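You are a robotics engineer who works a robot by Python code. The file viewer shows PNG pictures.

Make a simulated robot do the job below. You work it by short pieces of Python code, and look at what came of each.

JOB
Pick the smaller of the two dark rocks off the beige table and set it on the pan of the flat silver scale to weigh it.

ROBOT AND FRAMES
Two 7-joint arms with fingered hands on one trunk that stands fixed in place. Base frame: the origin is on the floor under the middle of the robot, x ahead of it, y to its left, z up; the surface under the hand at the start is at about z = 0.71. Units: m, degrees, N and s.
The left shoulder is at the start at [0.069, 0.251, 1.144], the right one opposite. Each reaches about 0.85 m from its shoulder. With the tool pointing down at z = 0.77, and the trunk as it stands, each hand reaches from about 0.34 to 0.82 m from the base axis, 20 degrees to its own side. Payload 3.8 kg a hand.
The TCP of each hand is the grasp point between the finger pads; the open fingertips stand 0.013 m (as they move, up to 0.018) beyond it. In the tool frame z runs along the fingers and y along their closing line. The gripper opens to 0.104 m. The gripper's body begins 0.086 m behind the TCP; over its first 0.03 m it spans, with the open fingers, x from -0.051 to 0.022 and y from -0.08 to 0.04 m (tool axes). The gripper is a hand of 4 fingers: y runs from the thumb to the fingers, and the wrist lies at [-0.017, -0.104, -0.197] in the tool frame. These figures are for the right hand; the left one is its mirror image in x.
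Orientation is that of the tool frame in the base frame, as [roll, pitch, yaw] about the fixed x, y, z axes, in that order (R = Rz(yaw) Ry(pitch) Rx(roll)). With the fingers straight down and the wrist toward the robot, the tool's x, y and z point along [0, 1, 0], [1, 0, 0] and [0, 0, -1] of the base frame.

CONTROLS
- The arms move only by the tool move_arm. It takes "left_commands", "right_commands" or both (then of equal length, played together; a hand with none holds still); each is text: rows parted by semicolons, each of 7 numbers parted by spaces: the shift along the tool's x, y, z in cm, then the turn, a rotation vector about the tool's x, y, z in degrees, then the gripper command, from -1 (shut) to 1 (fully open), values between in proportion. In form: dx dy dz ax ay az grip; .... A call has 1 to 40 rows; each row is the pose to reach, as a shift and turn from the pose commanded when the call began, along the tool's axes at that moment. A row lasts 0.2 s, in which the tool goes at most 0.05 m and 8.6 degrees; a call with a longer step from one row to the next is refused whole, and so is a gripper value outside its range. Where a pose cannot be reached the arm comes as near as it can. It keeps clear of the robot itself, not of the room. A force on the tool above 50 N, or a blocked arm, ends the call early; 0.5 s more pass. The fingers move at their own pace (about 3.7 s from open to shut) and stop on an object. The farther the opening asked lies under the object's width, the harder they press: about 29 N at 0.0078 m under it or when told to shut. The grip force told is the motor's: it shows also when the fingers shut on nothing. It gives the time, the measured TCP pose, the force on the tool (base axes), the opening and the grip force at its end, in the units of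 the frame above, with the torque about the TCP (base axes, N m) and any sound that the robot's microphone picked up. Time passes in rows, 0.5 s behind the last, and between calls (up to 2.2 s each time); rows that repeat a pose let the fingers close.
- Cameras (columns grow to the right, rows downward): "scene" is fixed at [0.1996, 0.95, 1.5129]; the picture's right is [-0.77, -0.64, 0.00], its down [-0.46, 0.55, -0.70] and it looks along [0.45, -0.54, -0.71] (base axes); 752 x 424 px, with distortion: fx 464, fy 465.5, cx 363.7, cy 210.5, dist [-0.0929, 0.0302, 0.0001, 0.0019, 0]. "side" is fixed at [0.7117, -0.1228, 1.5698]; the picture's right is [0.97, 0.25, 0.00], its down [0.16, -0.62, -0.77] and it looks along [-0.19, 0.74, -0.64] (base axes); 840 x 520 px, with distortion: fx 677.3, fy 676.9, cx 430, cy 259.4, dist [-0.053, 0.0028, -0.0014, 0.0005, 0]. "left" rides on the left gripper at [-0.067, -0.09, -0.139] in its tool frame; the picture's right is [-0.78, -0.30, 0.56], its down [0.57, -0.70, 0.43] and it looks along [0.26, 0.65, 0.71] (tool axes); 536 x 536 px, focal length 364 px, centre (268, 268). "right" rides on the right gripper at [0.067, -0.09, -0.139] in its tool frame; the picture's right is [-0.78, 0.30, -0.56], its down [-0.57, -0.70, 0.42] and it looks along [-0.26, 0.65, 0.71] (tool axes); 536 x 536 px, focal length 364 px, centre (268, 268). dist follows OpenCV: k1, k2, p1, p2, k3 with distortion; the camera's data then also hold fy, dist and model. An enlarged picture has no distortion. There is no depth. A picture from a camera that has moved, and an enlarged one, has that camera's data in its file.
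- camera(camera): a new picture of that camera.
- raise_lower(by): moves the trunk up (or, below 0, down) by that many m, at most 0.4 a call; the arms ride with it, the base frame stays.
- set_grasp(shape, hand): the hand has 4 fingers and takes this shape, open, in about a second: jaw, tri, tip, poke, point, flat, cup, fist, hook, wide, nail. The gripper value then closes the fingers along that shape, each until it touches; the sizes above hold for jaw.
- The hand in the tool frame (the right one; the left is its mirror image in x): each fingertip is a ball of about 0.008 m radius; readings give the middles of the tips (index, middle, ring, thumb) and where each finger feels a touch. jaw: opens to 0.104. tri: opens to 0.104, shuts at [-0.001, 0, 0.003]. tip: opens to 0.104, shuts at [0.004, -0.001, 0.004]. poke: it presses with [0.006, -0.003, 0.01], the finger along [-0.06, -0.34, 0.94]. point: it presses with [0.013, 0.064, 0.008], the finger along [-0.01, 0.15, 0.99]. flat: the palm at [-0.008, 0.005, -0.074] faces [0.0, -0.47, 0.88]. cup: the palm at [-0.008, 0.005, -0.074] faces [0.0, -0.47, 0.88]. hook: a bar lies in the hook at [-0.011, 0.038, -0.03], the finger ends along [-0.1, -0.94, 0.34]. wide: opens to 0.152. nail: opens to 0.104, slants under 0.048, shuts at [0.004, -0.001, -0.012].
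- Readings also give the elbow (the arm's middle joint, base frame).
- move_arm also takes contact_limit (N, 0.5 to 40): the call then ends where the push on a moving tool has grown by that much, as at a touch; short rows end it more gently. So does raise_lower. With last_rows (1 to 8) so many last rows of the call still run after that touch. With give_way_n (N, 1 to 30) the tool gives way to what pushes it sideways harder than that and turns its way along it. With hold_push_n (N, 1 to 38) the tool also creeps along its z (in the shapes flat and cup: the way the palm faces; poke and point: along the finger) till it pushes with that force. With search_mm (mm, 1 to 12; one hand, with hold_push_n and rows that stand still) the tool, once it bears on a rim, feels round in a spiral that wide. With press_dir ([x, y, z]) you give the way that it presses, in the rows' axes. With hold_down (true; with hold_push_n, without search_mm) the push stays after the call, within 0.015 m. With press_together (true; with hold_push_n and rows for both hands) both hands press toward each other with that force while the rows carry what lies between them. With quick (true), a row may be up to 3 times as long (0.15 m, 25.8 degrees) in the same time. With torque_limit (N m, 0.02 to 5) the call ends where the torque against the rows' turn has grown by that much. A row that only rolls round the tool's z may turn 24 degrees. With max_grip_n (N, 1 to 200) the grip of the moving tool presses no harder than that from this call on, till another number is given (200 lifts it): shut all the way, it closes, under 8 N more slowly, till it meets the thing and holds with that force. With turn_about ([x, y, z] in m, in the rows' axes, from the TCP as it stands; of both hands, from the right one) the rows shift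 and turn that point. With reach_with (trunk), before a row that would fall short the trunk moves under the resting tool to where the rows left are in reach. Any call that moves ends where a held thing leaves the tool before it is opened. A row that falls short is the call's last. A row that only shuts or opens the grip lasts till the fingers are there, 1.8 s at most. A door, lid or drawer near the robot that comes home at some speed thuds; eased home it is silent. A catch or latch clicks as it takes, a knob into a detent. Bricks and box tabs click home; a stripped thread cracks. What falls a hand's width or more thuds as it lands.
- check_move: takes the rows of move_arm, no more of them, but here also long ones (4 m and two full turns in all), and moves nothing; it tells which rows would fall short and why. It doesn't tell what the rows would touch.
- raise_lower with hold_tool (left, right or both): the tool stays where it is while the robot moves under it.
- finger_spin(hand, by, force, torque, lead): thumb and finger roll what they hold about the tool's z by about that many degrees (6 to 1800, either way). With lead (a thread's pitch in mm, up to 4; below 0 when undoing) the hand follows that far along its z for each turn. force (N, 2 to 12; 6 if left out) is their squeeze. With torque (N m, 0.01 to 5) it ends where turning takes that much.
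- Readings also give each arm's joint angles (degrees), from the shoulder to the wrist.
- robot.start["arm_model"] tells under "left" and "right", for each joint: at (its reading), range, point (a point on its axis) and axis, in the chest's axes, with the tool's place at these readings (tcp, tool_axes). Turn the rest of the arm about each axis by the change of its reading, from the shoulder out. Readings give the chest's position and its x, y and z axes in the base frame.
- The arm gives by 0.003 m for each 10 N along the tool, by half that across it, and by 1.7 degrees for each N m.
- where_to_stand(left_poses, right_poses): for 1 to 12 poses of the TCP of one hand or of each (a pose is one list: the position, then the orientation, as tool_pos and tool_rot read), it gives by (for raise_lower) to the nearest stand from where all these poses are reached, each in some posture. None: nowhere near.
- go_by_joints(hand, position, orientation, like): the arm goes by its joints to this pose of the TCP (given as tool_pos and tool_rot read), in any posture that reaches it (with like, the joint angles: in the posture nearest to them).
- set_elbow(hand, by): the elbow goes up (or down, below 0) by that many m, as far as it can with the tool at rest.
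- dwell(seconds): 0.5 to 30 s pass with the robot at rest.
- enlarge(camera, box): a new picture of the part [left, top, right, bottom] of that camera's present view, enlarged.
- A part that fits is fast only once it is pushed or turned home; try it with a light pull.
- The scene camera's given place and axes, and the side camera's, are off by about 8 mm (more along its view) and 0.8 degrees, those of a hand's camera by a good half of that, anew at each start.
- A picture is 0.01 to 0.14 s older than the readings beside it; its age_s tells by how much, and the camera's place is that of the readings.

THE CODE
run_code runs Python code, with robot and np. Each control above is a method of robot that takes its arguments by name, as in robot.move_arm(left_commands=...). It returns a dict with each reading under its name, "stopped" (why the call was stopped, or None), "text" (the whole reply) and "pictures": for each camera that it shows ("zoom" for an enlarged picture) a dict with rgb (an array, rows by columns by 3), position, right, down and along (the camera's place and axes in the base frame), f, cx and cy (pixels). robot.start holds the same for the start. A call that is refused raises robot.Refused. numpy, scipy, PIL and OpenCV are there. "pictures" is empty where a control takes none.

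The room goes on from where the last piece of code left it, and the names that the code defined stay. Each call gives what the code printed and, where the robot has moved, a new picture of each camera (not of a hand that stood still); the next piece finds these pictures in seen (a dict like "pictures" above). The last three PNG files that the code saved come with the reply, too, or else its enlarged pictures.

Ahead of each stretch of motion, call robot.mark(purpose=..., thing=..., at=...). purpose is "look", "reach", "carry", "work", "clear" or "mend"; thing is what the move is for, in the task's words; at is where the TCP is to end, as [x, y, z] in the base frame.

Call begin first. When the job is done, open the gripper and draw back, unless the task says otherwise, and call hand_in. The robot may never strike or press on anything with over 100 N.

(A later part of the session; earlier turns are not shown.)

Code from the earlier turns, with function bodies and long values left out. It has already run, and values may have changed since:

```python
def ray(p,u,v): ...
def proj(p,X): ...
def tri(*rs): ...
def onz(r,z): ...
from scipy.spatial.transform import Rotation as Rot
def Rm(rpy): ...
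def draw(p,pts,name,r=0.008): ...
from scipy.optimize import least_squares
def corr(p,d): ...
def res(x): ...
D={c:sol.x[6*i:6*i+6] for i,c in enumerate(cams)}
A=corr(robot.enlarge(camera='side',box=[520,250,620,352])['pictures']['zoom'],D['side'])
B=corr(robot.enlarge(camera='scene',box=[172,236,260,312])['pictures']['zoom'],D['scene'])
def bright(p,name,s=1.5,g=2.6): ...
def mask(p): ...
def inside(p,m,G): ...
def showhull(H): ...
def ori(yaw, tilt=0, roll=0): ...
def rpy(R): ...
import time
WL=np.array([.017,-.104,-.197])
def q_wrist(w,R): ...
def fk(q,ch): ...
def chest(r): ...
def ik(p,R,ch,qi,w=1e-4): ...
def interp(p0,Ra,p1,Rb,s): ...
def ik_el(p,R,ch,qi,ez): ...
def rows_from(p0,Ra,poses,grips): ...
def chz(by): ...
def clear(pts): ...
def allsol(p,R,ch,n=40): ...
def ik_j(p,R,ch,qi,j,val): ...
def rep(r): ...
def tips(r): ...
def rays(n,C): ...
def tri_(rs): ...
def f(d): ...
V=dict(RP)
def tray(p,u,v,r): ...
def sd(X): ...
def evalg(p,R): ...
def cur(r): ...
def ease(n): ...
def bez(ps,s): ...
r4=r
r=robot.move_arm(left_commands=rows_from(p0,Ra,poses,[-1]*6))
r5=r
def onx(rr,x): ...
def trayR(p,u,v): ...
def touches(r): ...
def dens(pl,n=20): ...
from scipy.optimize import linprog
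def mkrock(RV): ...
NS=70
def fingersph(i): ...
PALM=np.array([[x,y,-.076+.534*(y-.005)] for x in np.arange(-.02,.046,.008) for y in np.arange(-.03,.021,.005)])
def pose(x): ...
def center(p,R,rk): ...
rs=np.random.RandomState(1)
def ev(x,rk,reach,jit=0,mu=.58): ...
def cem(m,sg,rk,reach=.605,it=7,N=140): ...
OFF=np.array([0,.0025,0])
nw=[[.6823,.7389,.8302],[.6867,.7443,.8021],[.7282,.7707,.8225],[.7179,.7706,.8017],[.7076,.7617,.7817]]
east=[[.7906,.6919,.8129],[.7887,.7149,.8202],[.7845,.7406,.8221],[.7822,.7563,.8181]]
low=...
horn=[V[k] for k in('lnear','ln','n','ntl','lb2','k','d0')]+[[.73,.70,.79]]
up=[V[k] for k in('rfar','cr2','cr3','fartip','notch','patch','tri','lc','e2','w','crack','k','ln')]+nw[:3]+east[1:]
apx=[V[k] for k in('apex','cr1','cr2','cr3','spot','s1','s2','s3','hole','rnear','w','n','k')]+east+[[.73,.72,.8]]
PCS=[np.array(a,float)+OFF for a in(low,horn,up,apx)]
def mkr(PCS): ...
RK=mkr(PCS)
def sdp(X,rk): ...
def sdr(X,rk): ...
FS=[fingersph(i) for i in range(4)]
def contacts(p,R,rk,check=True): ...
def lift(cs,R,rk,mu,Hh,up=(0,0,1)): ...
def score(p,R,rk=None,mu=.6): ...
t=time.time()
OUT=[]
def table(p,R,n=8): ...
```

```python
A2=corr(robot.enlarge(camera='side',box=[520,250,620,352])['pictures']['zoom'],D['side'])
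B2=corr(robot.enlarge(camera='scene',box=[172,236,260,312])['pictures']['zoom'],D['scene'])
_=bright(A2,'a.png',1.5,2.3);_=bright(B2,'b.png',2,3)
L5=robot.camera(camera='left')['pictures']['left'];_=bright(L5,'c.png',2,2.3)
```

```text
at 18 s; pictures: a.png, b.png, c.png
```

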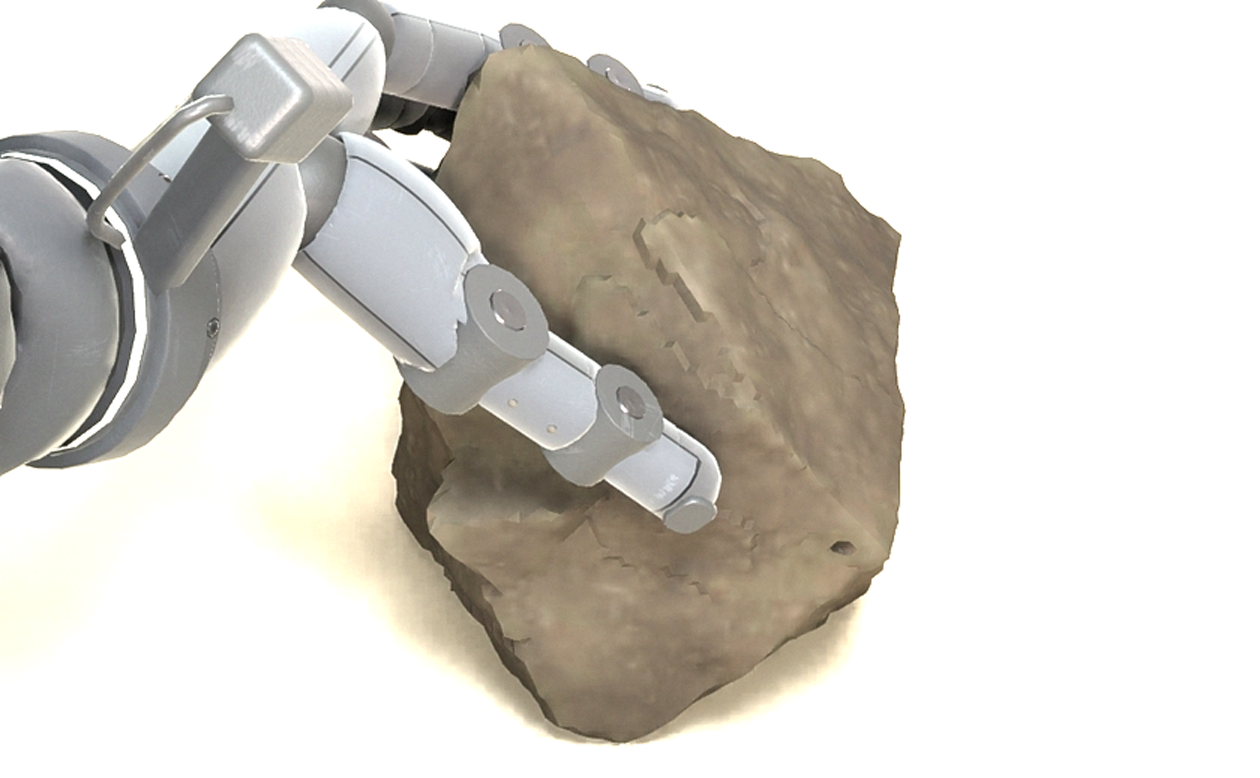

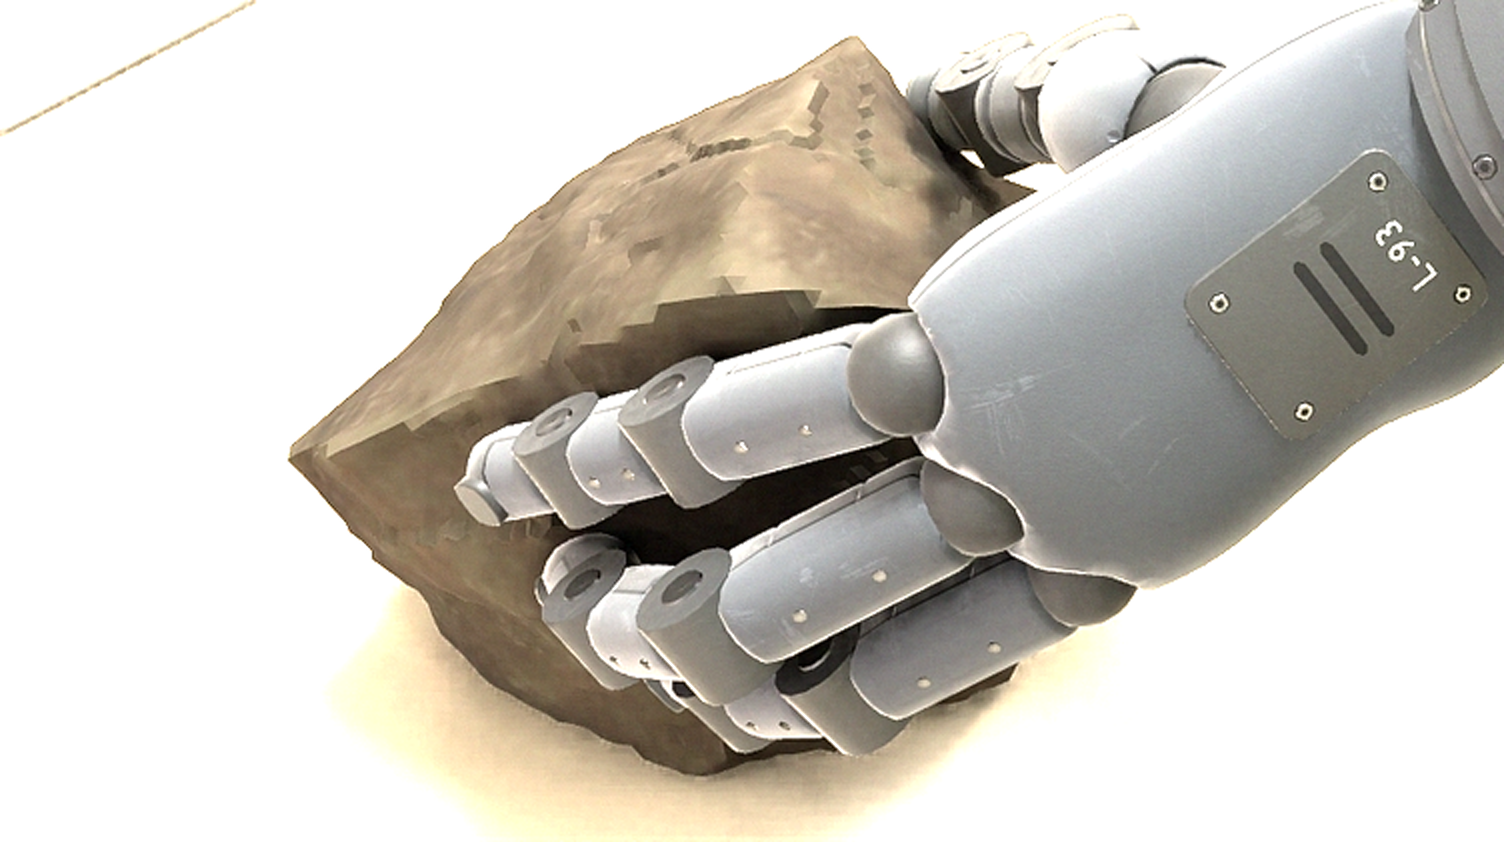

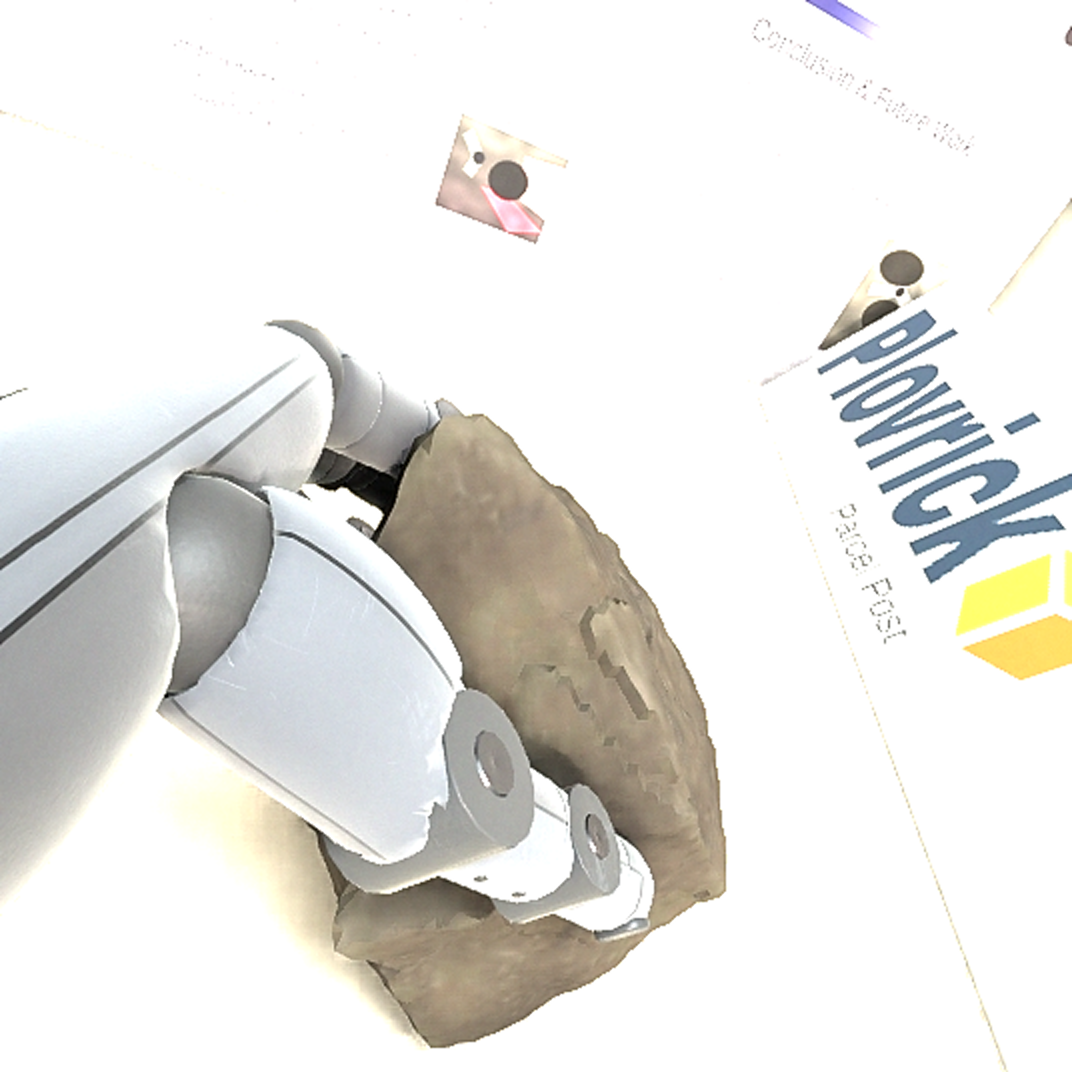

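```python
obsA={'hole':((826,535),(843,547)),'rfar':((863,222),(900,235)),'fartip':((497,47),(530,46)),'cr1':((682,310),(706,317)),'cr2':((658,208),(685,213)),'lnear':((415,522),(428,520)),'lbot':((370,480),(393,477)),'ntl':((545,722),(557,724))}
obsB={'rfar':((305,492),(290,457)),'apex':((858,56),(853,37)),'cr1':((832,102),(821,83)),'fartip':((765,303),(735,280)),'notch':((850,315),(821,293)),'lbot':((1037,690),(1011,675)),'b1':((735,797),(700,775))}
def fitpose(obsA,obsB,x0=np.zeros(6)):
    def f(x):
        Rr=Rot.from_rotvec(x[3:]).as_matrix();T=lambda X:(X-RK['com'])@Rr.T+RK['com']+x[:3];o=[]
        for cam,ob,s in((A,obsA,1.5),(B,obsB,2)):
            for k,(a,b) in ob.items():o+=list((proj(cam,T(V[k]))-proj(cam,V[k]))[0]*s-(np.array(b)-a))
        return o
    s=least_squares(f,x0,x_scale=.01);print(s.x[:3].round(4),np.degrees(s.x[3:]).round(2),np.abs(s.fun).max());return s.x
xr=fitpose(obsA,obsB)
def scoopR(R,pit,ro):
    h=R[:,2].copy();h[2]=0;h/=np.linalg.norm(h);yv=np.cross([0,0,1],h)
    return Rot.from_rotvec(-h*np.radians(ro)).as_matrix()@Rot.from_rotvec(-yv*np.radians(pit)).as_matrix()
def score(p,R,rk=None,mu=.6):
    rk=rk or RK;cs=contacts(p,R,rk)
    if not cs:return -1
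    u=scoopR(R,22,22).T@[0,0,1];cs2=contacts(p+rs.normal(0,.002,3),R,rk,False)
    return min(.5*lift(c,R,rk,.6,29)+.5*lift(c,R,rk,.6,29,u) for c in(cs,cs2))
OUT=[]
for m in([120,-3,-58,-.006,-.011],[125,-12,-62,-.01,-.011],[125,-5,-48,-.004,-.014]):
    m,p=cem(m,[7,8,8,.007,.005],RK,.60,it=7,N=130);OUT.append((m,p));table(p,ori(*m[:3]))
```

```text
[ 0.0055 -0.0006  0.0006] [ 0.39  0.46 -2.42] 5.212641803865836
[120.597  -5.138 -63.886  -0.006  -0.009] p [0.729 0.718 0.818] reach 0.542 score 19.9 [15.7 16.3 18.1 22.3]
     0 [0.685 0.741 0.841] [ 0.6  -0.77 -0.23] 11 25
     1 [0.704 0.761 0.801] [ 0.64 -0.77 -0.04] 45 34
     2 [0.695 0.753 0.784] [ 0.83 -0.45  0.33] 45 38
     3 [0.741 0.675 0.832] [-0.24  0.95 -0.19] 29 32
   pitch 0 [11.1 12.4 14.7 17.7 19.3 20.9]
   pitch 15 [12.8 14.4 17.8 22.3 25.4 27.5]
   pitch 30 [15.4 18.3 23.5 30.4 34.5 35.2]
   pitch 45 [19.7 24.  31.4 39.9 42.6 44.6]
[120.297  -6.769 -63.168  -0.005  -0.008] p [0.73  0.718 0.816] reach 0.543 score 18.8 [11.5 16.2 17.9 20.5]
     0 [0.685 0.74  0.84 ] [ 0.72 -0.64 -0.28] 10 24
     1 [0.705 0.762 0.798] [ 0.67 -0.74 -0.06] 45 33
     2 [0.696 0.753 0.781] [ 0.86 -0.41  0.31] 45 37
     3 [0.741 0.676 0.832] [-0.08  0.96 -0.27] 28 30
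   pitch 0 [ 9.8 10.5 12.1 14.8 19.2 19.9]
   pitch 15 [11.4 13.  15.4 19.6 26.8 27. ]
   pitch 30 [14.1 16.9 21.9 29.7 36.5 37.4]
   pitch 45 [19.1 23.7 31.5 42.1 44.8 47.3]
[119.03   -5.178 -59.295  -0.001  -0.008] p [0.729 0.717 0.814] reach 0.545 score 21.2 [14.  15.5 17.2 21.1]
     0 [0.685 0.741 0.841] [ 0.71 -0.66 -0.26] 10 23
     1 [0.704 0.761 0.797] [ 0.68 -0.73  0.  ] 45 34
     2 [0.695 0.75  0.781] [ 0.85 -0.44  0.28] 45 42
     3 [0.739 0.675 0.83 ] [-0.15  0.97 -0.2 ] 28 31
   pitch 0 [11.4 12.1 14.4 17.3 18.8 18.9]
   pitch 15 [13.4 14.9 17.7 21.8 25.5 25.4]
   pitch 30 [16.5 19.4 24.1 30.3 34.2 35.5]
   pitch 45 [21.4 26.1 33.7 41.4 43.4 46.3]
at 18 s; pictures: none, as the robot has not moved
```

```python
RK0=RK;Rr=Rot.from_euler('z',xr[5]).as_matrix();tr=np.array([xr[0],xr[1],0])
PC1=[(a-RK0['com'])@Rr.T+RK0['com']+tr for a in PCS];RK1=mkr(PC1)
Rg2=Rr@ori(120,-4,-60);pg2=center(Rr@(np.array([.729,.718,.8175])-RK0['com'])+RK0['com']+tr,Rg2,RK1);print(pg2,rpy(Rg2))
cs=contacts(pg2,Rg2,RK1);print([(c[0],c[1].round(3),c[4]) for c in cs])
def handclear(p,R,rk,k=0):
    return np.round([ (sdr(p+FS[i][0][k]@R.T,rk)-FS[i][1]).min() for i in range(4)]+[sdr(p+PALM@R.T,rk).min()],4)
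p5,R5=cur(r)
for s in np.linspace(0,1,6):print(handclear(*interp(p5+[0,0,.007],R5,pg2,Rg2,s),RK1))
HS=np.vstack([FS[c[0]][0][c[4]] for c in cs]+[[[.041,y,-.088+.534*(y-.005)] for y in(-.05,-.02,.01)],[WL]]);HR=np.r_[np.concatenate([np.maximum(FS[c[0]][1],.0085)+.001 for c in cs]),.012,.012,.012,.042]
RT=(np.vstack(PC1)-pg2)@Rg2;CT=(RK1['com']-pg2)@Rg2
def roll_path(p,R,angles,RT):
    out=[];Rb=R.copy();z0=(p+RT@R.T)[:,2].min();pa_,ra_=0,0;Rc=R.copy()
    for pit,ro in angles:
        for s in np.linspace(0,1,6)[1:]:
            Rn=scoopR(Rb,pa_+(pit-pa_)*s,ra_+(ro-ra_)*s)@Rb
            k=np.argmin((RT@Rn.T)[:,2]);p=p+Rc@RT[k]-Rn@RT[k];p[2]+=z0-(p+RT@Rn.T)[:,2].min();Rc=Rn
        pa_,ra_=pit,ro;out.append((p.copy(),Rc))
    return out
ang=[(1,5),(4,10),(9,15),(15,20),(20,23),(25,25)]
chn=chest(r);q=np.array(r['left_joint angles']);q,e=ik(pg2,Rg2,chn,q);print(q.round(0))
for (p,R),a in zip(roll_path(pg2,Rg2,ang,RT),ang):
    q,e=ik(p,R,chn,q);pts=fk(q,chn)[2];hz=(p+HS@R.T)[:,2]-HR;W=p+RT@R.T
    print(a,p.round(3),'pivot',W[np.argmin(W[:,2])].round(3),'com',(p+R@CT).round(3),'hand low',hz.min().round(3),np.argmin(hz),q.round(0),round(e,3),pts[3].round(2),pts[5].round(2),clear(pts),round(lift(cs,Rg2,RK1,.6,29,Rg2@R.T@[0,0,1]),1))
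ps,Rs,qs=p,R,q
for dy in(0,15,30):
    q=qs.copy();Rz=Rot.from_euler('z',dy,degrees=True).as_matrix();print('yaw',dy)
    pf=np.array([.492,.595,0])-Rz@Rg2@CT;pf[2]=pg2[2]+.019;pe=pf+Rz@(ps-pg2)
    seq=[interp(ps+[0,0,.04],Rs,pe+[0,0,.02],Rz@Rs,s) for s in np.linspace(0,1,13)]+[(pe,Rz@Rs),interp(pe,Rz@Rs,pf,Rz@Rg2,.5),(pf,Rz@Rg2)]
    for i,(p,R) in enumerate(seq):
        q,e=ik(p,R,chn,q);pts=fk(q,chn)[2]
        if i%3==0:print('  ',p.round(3),q.round(0),round(e,3),pts[3].round(2),pts[5].round(2),clear(pts))
```

```text
[0.73433197 0.717629   0.81749764] [-172.04, 59.76, -145.53]
[(0, array([0.692, 0.741, 0.845]), 25), (1, array([0.711, 0.762, 0.802]), 35), (2, array([0.701, 0.752, 0.785]), 41), (3, array([0.744, 0.674, 0.832]), 31)]
[0.0163 0.0231 0.0201 0.0344 0.015 ]
[0.0148 0.0202 0.0198 0.0319 0.0126]
[0.0135 0.0193 0.0196 0.0293 0.0114]
[0.0124 0.0187 0.0209 0.0267 0.0104]
[0.0115 0.0201 0.0225 0.0241 0.0092]
[0.0107 0.0211 0.0243 0.0215 0.0078]
[ -30.  134.   10.   68. -121.   50.    2.]
(1, 5) [0.731 0.722 0.82 ] pivot [0.716 0.767 0.76 ] com [0.736 0.726 0.81 ] hand low 0.772 137 [ -28.  131.   11.   68. -119.   48.    2.] 0.0 [0.35 0.49 1.04] [0.61 0.56 0.92] (0.113, 0.097) 13.4
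(4, 10) [0.726 0.725 0.824] pivot [0.716 0.767 0.76 ] com [0.732 0.729 0.814] hand low 0.771 137 [ -26.  129.   11.   70. -121.   46.    6.] 0.0 [0.33 0.5  1.03] [0.6  0.57 0.92] (0.101, 0.099) 14.4
(9, 15) [0.72  0.728 0.826] pivot [0.716 0.767 0.76 ] com [0.726 0.731 0.817] hand low 0.769 137 [ -24.  125.   12.   74. -127.   46.   14.] 0.0 [0.32 0.51 1.03] [0.59 0.57 0.91] (0.084, 0.094) 16.3
(15, 20) [0.712 0.731 0.827] pivot [0.716 0.767 0.76 ] com [0.72  0.734 0.819] hand low 0.766 137 [ -22.  121.   13.   77. -135.   47.   24.] 0.0 [0.3  0.52 1.02] [0.57 0.57 0.9 ] (0.066, 0.083) 19.0
(20, 23) [0.707 0.731 0.827] pivot [0.716 0.767 0.76 ] com [0.715 0.734 0.82 ] hand low 0.763 137 [ -23.  119.   15.   79. -142.   48.   33.] 0.0 [0.3  0.53 1.01] [0.57 0.57 0.89] (0.053, 0.072) 21.4
(25, 25) [0.702 0.731 0.826] pivot [0.693 0.72  0.76 ] com [0.711 0.734 0.819] hand low 0.761 137 [ -24.  117.   16.   81. -148.   51.   41.] 0.0 [0.29 0.53 1.  ] [0.56 0.56 0.88] (0.045, 0.058) 24.4
yaw 0
   [0.702 0.731 0.866] [ -18.  117.   15.   81. -143.   52.   34.] 0.0 [0.28 0.53 1.02] [0.56 0.56 0.92] (0.048, 0.098)
   [0.641 0.699 0.866] [   7.  106.    2.  101. -151.   65.   31.] 0.0 [0.22 0.56 1.  ] [0.5  0.53 0.92] (-0.009, 0.098)
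   [0.579 0.667 0.866] [  29.  115.  -26.  117. -152.   67.   42.] 0.0 [0.17 0.55 1.04] [0.44 0.5  0.92] (0.021, 0.098)
   [0.518 0.635 0.865] [  39.  124.  -40.  132. -154.   69.   52.] 0.0 [0.14 0.53 1.08] [0.38 0.47 0.92] (0.039, 0.098)
   [0.456 0.604 0.865] [  49.  130.  -52.  144. -157.   70.   55.] 0.066 [0.09 0.51 1.1 ] [0.32 0.44 0.92] (0.044, 0.099)
   [0.488 0.59  0.836] [  28.  133.  -30.  139. -139.   75.   26.] 0.0 [0.17 0.5  1.13] [0.38 0.42 0.93] (0.089, 0.107)
yaw 15
   [0.702 0.731 0.866] [ -18.  117.   15.   81. -143.   52.   34.] 0.0 [0.28 0.53 1.02] [0.56 0.56 0.92] (0.048, 0.098)
   [0.641 0.697 0.866] [   0.  109.    6.  100. -149.   69.   34.] 0.0 [0.23 0.55 1.01] [0.51 0.52 0.92] (0.006, 0.098)
   [0.579 0.662 0.866] [  22.  109.  -14.  116. -149.   80.   40.] 0.0 [0.19 0.56 1.02] [0.46 0.48 0.92] (0.005, 0.098)
   [0.517 0.628 0.865] [  31.  116.  -26.  131. -146.   88.   50.] 0.0 [0.17 0.55 1.05] [0.41 0.44 0.92] (0.029, 0.098)
   [0.455 0.594 0.865] [  37.  121.  -32.  144. -143.   96.   59.] 0.0 [0.15 0.54 1.07] [0.36 0.4  0.92] (0.046, 0.098)
   [0.489 0.589 0.836] [  17.  124.  -12.  134. -127.   96.   28.] 0.0 [0.21 0.52 1.09] [0.42 0.4  0.93] (0.081, 0.108)
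yaw 30
   [0.702 0.731 0.866] [ -18.  117.   15.   81. -143.   52.   34.] 0.0 [0.28 0.53 1.02] [0.56 0.56 0.92] (0.048, 0.098)
   [0.641 0.694 0.866] [  -5.  112.    9.   99. -146.   72.   38.] 0.0 [0.25 0.55 1.02] [0.53 0.51 0.92] (0.024, 0.098)
   [0.579 0.658 0.866] [   6.  109.    3.  114. -146.   90.   43.] 0.0 [0.22 0.55 1.01] [0.49 0.46 0.92] (0.009, 0.098)
   [0.518 0.621 0.865] [  12.  108.   -1.  126. -142.  106.   50.] 0.0 [0.21 0.56 1.01] [0.45 0.41 0.92] (0.003, 0.098)
   [0.456 0.584 0.865] [  13.  114.   -3.  137. -130.  115.   66.] 0.0 [0.21 0.55 1.04] [0.42 0.37 0.92] (0.037, 0.104)
   [0.491 0.589 0.836] [   1.  122.    6.  124. -115.  108.   34.] 0.0 [0.25 0.52 1.07] [0.48 0.39 0.93] (0.08, 0.11)
at 18 s; pictures: none, as the robot has not moved
```

```python
def cmdpose(r):
    # commanded pose, read back from check_move (moves nothing)
    k='left fingertips at the last pose, as now bent (base frame)';g=lambda c:np.array(robot.check_move(left_commands=c)[k]).mean(0)
    t0=g('0 0 0 0 0 0 -1');M=np.array([g('50 0 0 0 0 0 -1')-t0,g('0 50 0 0 0 0 -1')-t0,g('0 0 50 0 0 0 -1')-t0]).T/.5
    U,_,Vt=np.linalg.svd(M);R=U@Vt
    return t0-R@np.mean(r['left_fingertips'],0),R,np.abs(M-R).max()
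pc,Rc,err=cmdpose(r);print(pc.round(4),rpy(Rc),err)
assert err<.01 and np.linalg.norm(pc-r['left_tool_pos'])<.012
pu=np.array([pc[0],pc[1],.8325])
poses=[(pu,Rc),(pu,Rc)]+[interp(pu,Rc,pg2,Rg2,s) for s in ease(6)]
cmd=rows_from(pc,Rc,poses,[-1,.85]+[1]*6);ck=robot.check_move(left_commands=cmd);print(ck['text']);assert 'every row' in ck['text']
robot.mark(purpose='mend',thing='the smaller dark rock',at=[float(a) for a in pg2])
r=robot.move_arm(left_commands=cmd);rep(r);r6=r
A2=corr(robot.enlarge(camera='side',box=[520,250,620,352])['pictures']['zoom'],D['side'])
B2=corr(robot.enlarge(camera='scene',box=[172,236,260,312])['pictures']['zoom'],D['scene'])
_=bright(A2,'a.png',1.5,2.3);_=bright(B2,'b.png',2,3)
```

```text
[0.7341 0.7171 0.8392] [-179.98, 60.24, -166.28] 0.0006191059651636799
every row is in reach
left fingertips at the last pose, as now bent (base frame): [[0.719, 0.769, 0.822], [0.708, 0.765, 0.802], [0.697, 0.754, 0.784], [0.759, 0.675, 0.817]]
{'stopped': None, 'clock': 21.0, 'left_tool_pos': [0.7344, 0.7172, 0.8172], 'left_tool_rot': [-171.8, 59.9, -145.4], 'left_wrist_force': [-0.4, 0.0, 0.5], 'left_moment': [0.0, -0.01, -0.03], 'left_width': 0.1509, 'left_finger_force': 0.0, 'left_shape': 'wide', 'left_fingertips': [[-0.0148, 0.084, -0.0144], [0.011, 0.0845, -0.0123], [0.0373, 0.0827, -0.0173], [0.0, -0.0843, -0.0152]], 'left_joint angles': [-29.2, 133.8, 9.6, 69.0, -120.8, 50.3, 2.3], 'left_elbow': [0.3524, 0.4797, 1.039], 'right_tool_pos': [0.46, 0.0727, 0.8526], 'trunk travel left (down, up)': [-0.076, 0.68], 'chest position': [0.1449, 0.0009, 0.9238]}
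at 21 s; pictures: scene, left, side, a.png, b.png
```

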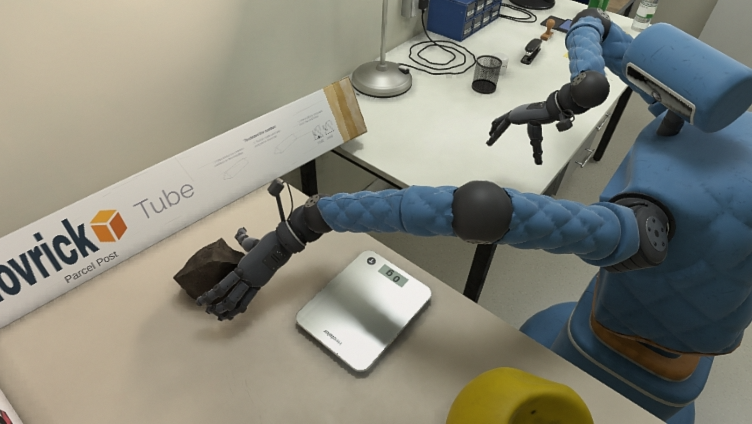

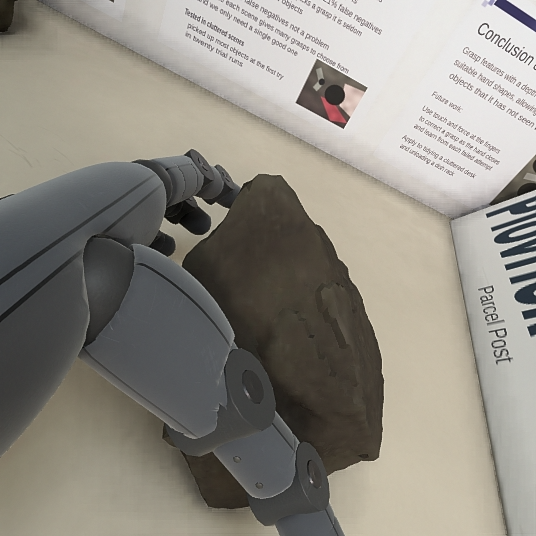

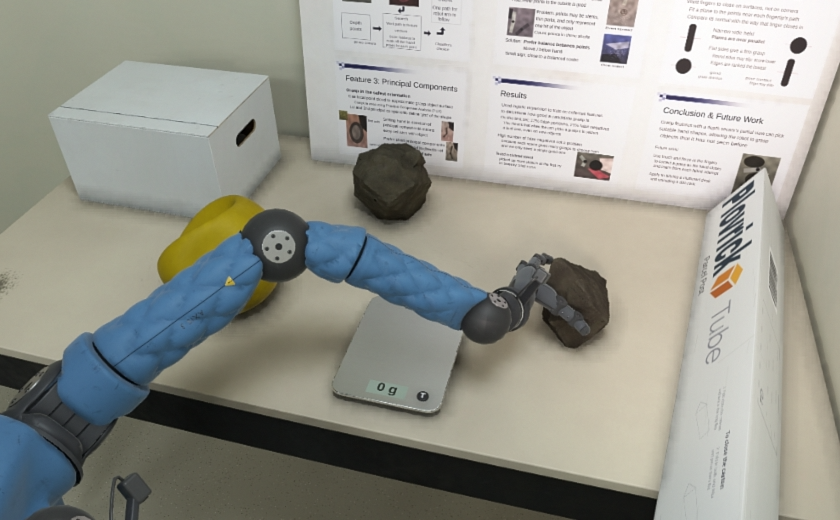

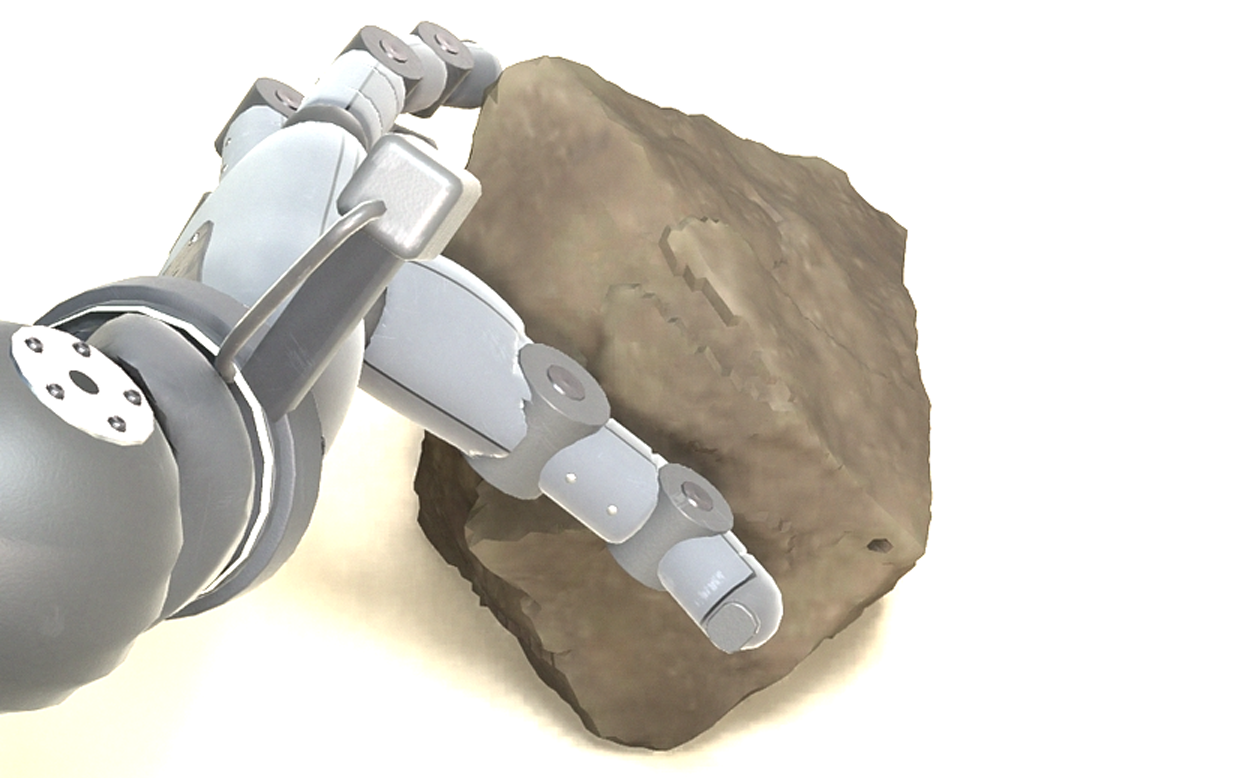

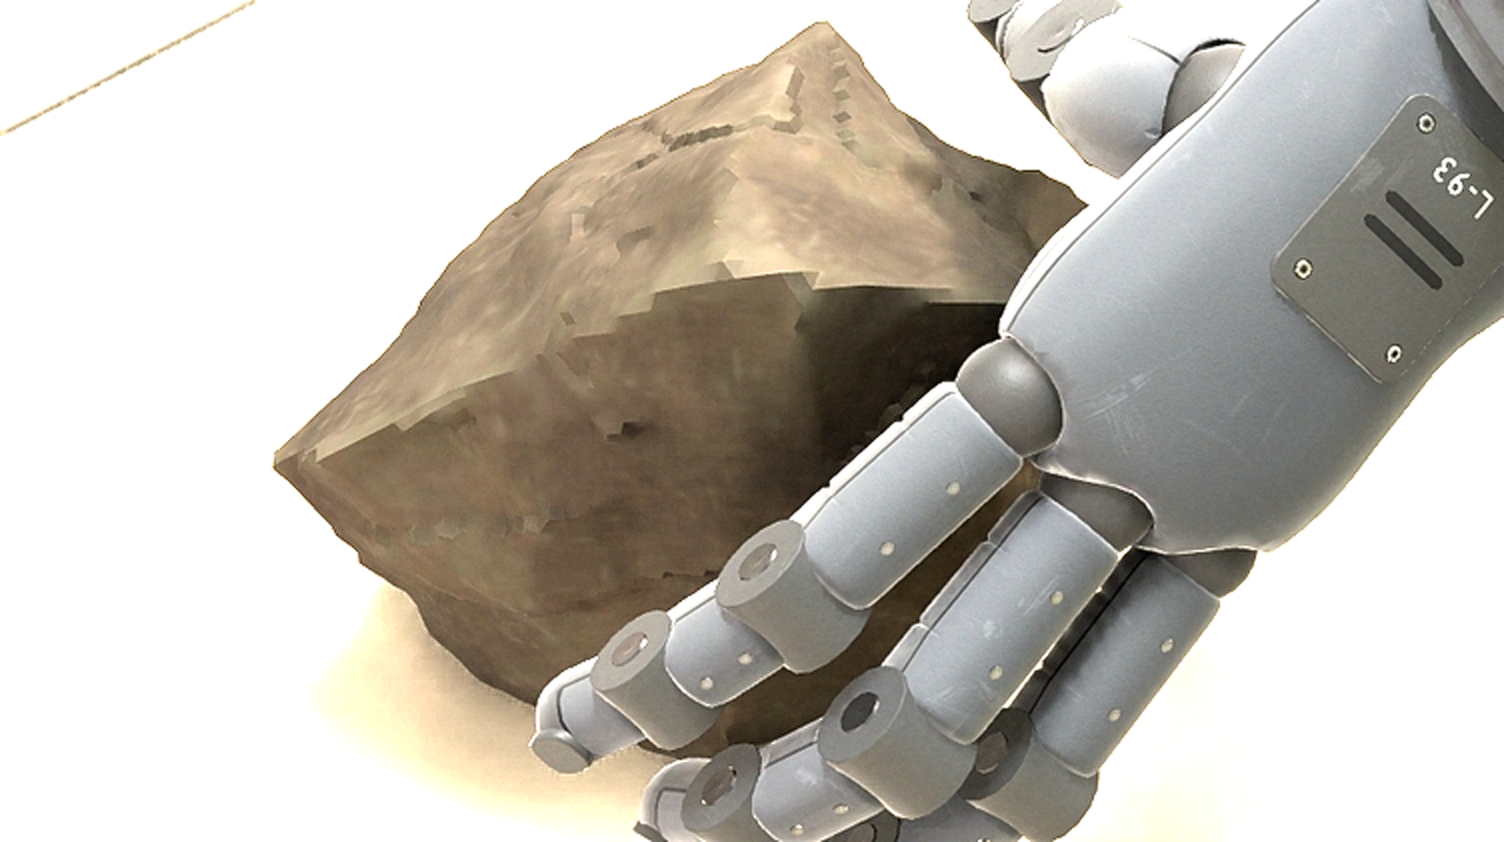

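```python
obsA={'hole':((826,535),(879,546)),'rfar':((863,222),(906,231)),'fartip':((497,47),(545,58)),'cr1':((682,310),(736,320)),'cr2':((658,208),(710,218)),'lnear':((415,522),(467,533)),'lbot':((370,480),(416,489)),'ntl':((545,722),(595,735))}
obsB={'rfar':((305,492),(274,461)),'apex':((858,56),(823,23)),'cr1':((832,102),(796,66)),'fartip':((765,303),(730,263)),'notch':((850,315),(817,275))}
xr=fitpose(obsA,obsB)
Rr=Rot.from_euler('z',xr[5]).as_matrix();tr=np.array([xr[0],xr[1],0])
PC1=[(a-RK0['com'])@Rr.T+RK0['com']+tr for a in PCS];RK1=mkr(PC1)
Rg2=Rr@ori(120,-4,-60);pg2=center(Rr@(np.array([.730,.7185,.8175])-RK0['com'])+RK0['com']+tr,Rg2,RK1);print(pg2,rpy(Rg2),handclear(pg2,Rg2,RK1))
cs=contacts(pg2,Rg2,RK1);print([(c[0],c[1].round(3),c[2].round(2),c[4]) for c in cs])
```

```text
[ 0.0102 -0.001   0.0002] [0.01 0.22 0.59] 1.9655845188853505
[0.7401474  0.71769569 0.81748333] [-172.04, 59.76, -142.52] [0.01   0.0204 0.0237 0.0209 0.0072]
[(0, array([0.697, 0.739, 0.845]), array([ 0.71, -0.65, -0.26]), 24), (1, array([0.714, 0.761, 0.802]), array([ 0.68, -0.73, -0.07]), 35), (2, array([0.705, 0.751, 0.785]), array([ 0.91, -0.35,  0.23]), 40), (3, array([0.752, 0.675, 0.832]), array([-0.19,  0.95, -0.25]), 30)]
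at 21 s; pictures: none, as the robot has not moved
```

```python
pc,Rc,err=cmdpose(r);assert err<.01
poses=[interp(pc,Rc,pg2,Rg2,.6),(pg2,Rg2),(pg2,Rg2)]
robot.mark(purpose='mend',thing='the smaller dark rock',at=[float(a) for a in pg2])
r=robot.move_arm(left_commands=rows_from(pc,Rc,poses,[1,.9,-1]));rep(r);r7=r
A2=corr(robot.enlarge(camera='side',box=[520,250,620,352])['pictures']['zoom'],D['side'])
B2=corr(robot.enlarge(camera='scene',box=[172,236,260,312])['pictures']['zoom'],D['scene'])
_=bright(A2,'a.png',1.5,2.3);_=bright(B2,'b.png',2,3)
```

```text
{'stopped': None, 'clock': 24.6, 'left_tool_pos': [0.7387, 0.7183, 0.8172], 'left_tool_rot': [-171.2, 59.6, -141.9], 'left_wrist_force': [-2.7, 1.1, 0.5], 'left_moment': [-0.16, -0.03, -0.03], 'left_width': 0.0949, 'left_finger_force': 29.0, 'left_shape': 'wide', 'left_fingertips': [[-0.0119, 0.0525, 0.005], [0.011, 0.054, 0.0043], [0.0343, 0.0499, 0.0014], [-0.0005, -0.0554, 0.0034]], 'left_touch': [[-0.0127, 0.0348, -0.0382], [0.0112, 0.0493, 0.005], [0.033, 0.0444, 0.003], [0.0001, -0.0488, -0.0012]], 'left_joint angles': [-31.9, 135.7, 11.2, 65.5, -116.9, 52.1, 1.2], 'left_elbow': [0.3649, 0.472, 1.032], 'right_tool_pos': [0.46, 0.0726, 0.8525], 'trunk travel left (down, up)': [-0.076, 0.68], 'chest position': [0.1445, 0.0009, 0.9238]}
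at 25 s; pictures: scene, left, side, a.png, b.png
```

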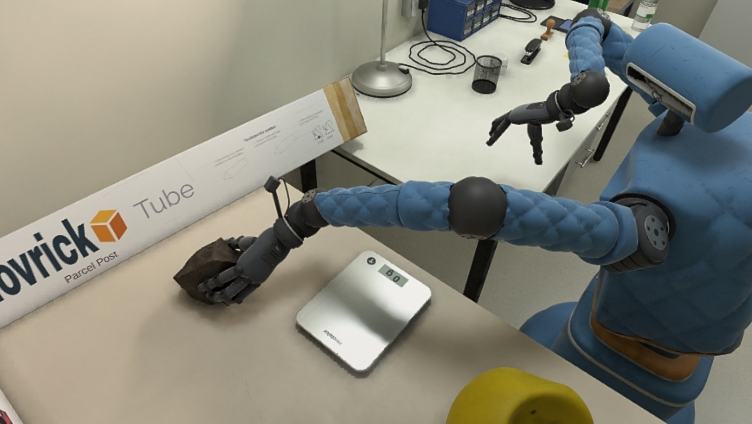

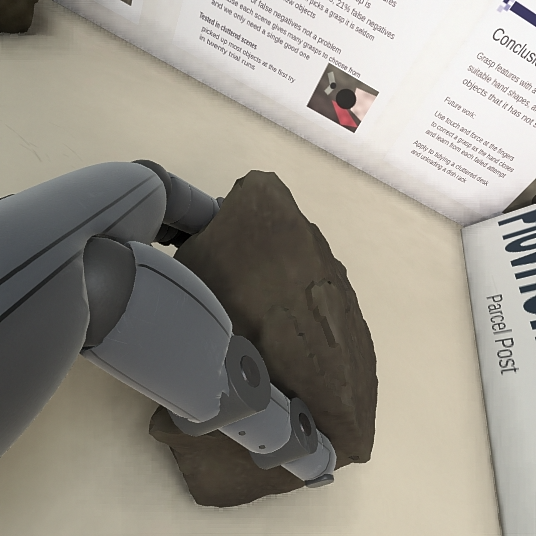

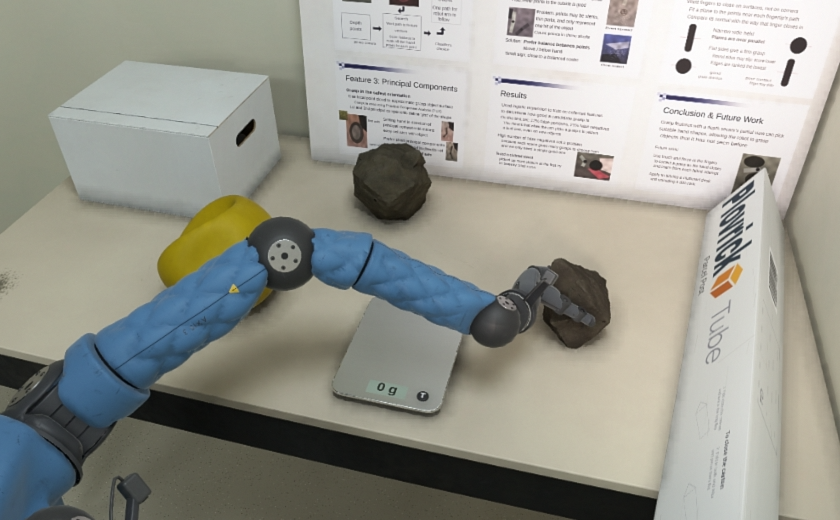

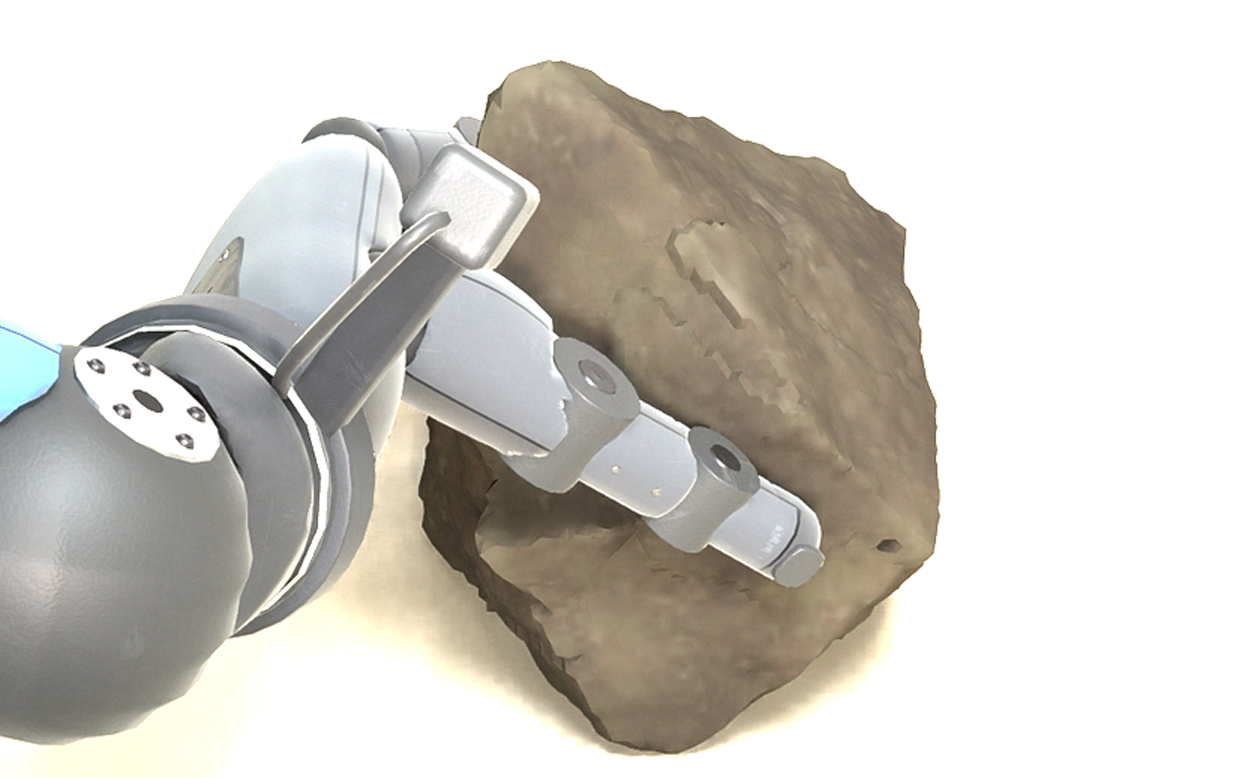

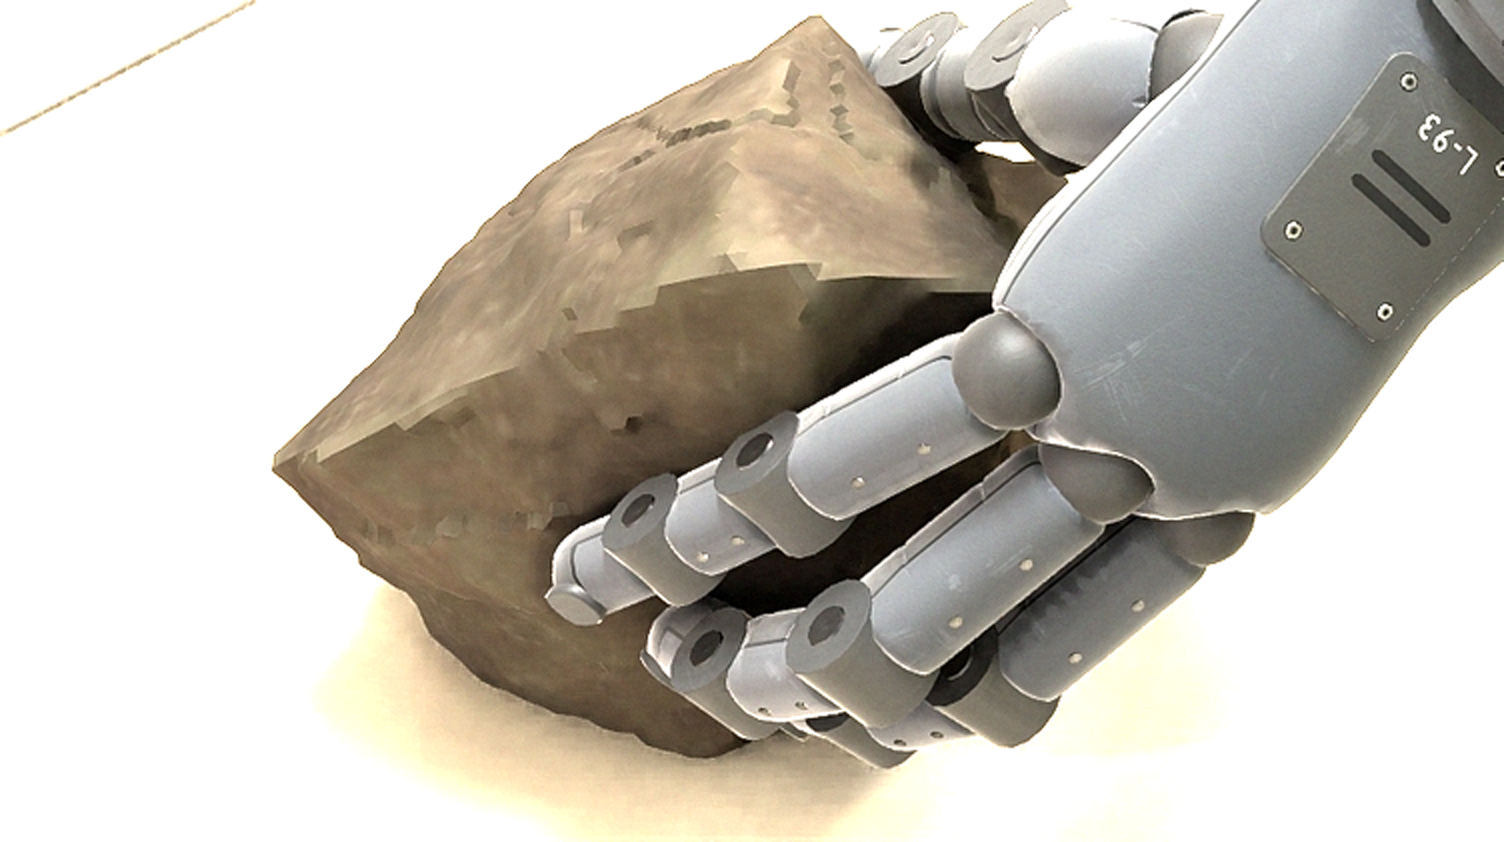

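```python
obsA={'hole':((826,535),(888,545)),'rfar':((863,222),(905,229)),'fartip':((497,47),(552,62)),'cr1':((682,310),(745,322)),'lnear':((415,522),(477,541)),'lbot':((370,480),(420,493)),'ntl':((545,722),(604,738))}
obsB={'rfar':((305,492),(273,460)),'apex':((858,56),(816,17)),'cr1':((832,102),(791,61)),'fartip':((765,303),(732,256)),'notch':((850,315),(820,267))}
xr=fitpose(obsA,obsB)
Rr=Rot.from_euler('z',xr[5]).as_matrix();tr=np.array([xr[0],xr[1],0])
PC1=[(a-RK0['com'])@Rr.T+RK0['com']+tr for a in PCS]
pc,Rc,err=cmdpose(r);print(pc,rpy(Rc));assert err<.01
pG,RG=pc.copy(),Rc.copy()
RT=(np.vstack(PC1)-pc)@Rc;CT=(RK0['com']+tr-pc)@Rc
ang=[(0,1.5),(1,4.5),(2.5,8),(5,12),(8,16),(12,19.5),(16,22),(20,24),(23,25),(25,25.5)]
dz=[.002,.0035,.004,.005,.006,.008,.011,.015,.019,.021]
poses=[(p+[0,0,d],R) for (p,R),d in zip(roll_path(pc,Rc,ang,RT),dz)]
for p,R in poses:print(p.round(3),(p+np.array(r['left_fingertips'])@R.T)[:,2].round(3))
cmd=rows_from(pc,Rc,poses,[-1]*10);ck=robot.check_move(left_commands=cmd);print(ck['text']);assert 'every row' in ck['text']
Lgrip=seen['left']
robot.mark(purpose='carry',thing='the smaller dark rock',at=[float(a) for a in poses[-1][0]])
r=robot.move_arm(left_commands=cmd);rep(r);r8=r
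H3=robot.enlarge(camera='scene',box=[150,200,330,330])['pictures']['zoom']
H4=robot.enlarge(camera='side',box=[450,210,650,380])['pictures']['zoom']
```

```text
[ 0.0113 -0.0014  0.0003] [0.09 0.26 1.57] 2.4363382056180285
[0.73991723 0.71763896 0.81762082] [-172.06, 59.74, -142.54]
[0.739 0.719 0.819] [0.822 0.803 0.784 0.823]
[0.737 0.721 0.823] [0.823 0.804 0.785 0.83 ]
[0.734 0.724 0.826] [0.823 0.803 0.785 0.837]
[0.73  0.726 0.83 ] [0.823 0.803 0.786 0.844]
[0.725 0.729 0.833] [0.823 0.803 0.785 0.851]
[0.72  0.731 0.836] [0.823 0.803 0.786 0.858]
[0.715 0.731 0.839] [0.825 0.804 0.787 0.863]
[0.711 0.731 0.843] [0.827 0.807 0.789 0.869]
[0.709 0.73  0.846] [0.83  0.809 0.792 0.873]
[0.707 0.73  0.847] [0.831 0.81  0.793 0.875]
every row is in reach
left fingertips at the last pose, as now bent (base frame): [[0.688, 0.778, 0.831], [0.69, 0.767, 0.81], [0.693, 0.752, 0.793], [0.733, 0.689, 0.875]]
{'stopped': 'stopped in row 10 (left hand): the held thing left the tool; the commanded pose is now the measured one', 'clock': 26.9, 'left_tool_pos': [0.7074, 0.729, 0.8479], 'left_tool_rot': [-99.4, 59.6, -72.1], 'left_wrist_force': [-1.7, 0.0, -0.4], 'left_moment': [-0.01, -0.02, 0.01], 'left_width': 0.0807, 'left_finger_force': 0.2, 'left_shape': 'wide', 'left_fingertips': [[-0.0116, 0.0487, 0.0037], [0.0109, 0.0428, 0.0043], [0.0337, 0.041, 0.0001], [0.0007, -0.0465, 0.0047]], 'left_touch': [None, None, [0.0343, 0.0366, 0.006], None], 'left_joint angles': [-21.8, 122.0, 13.3, 79.9, -141.0, 52.9, 40.8], 'left_elbow': [0.2992, 0.5217, 1.0271], 'right_tool_pos': [0.46, 0.0726, 0.8526], 'trunk travel left (down, up)': [-0.076, 0.68], 'chest position': [0.1447, 0.0011, 0.9238]}
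at 28 s; pictures: scene, left, side, 337_zoom.png, 338_zoom.png
```

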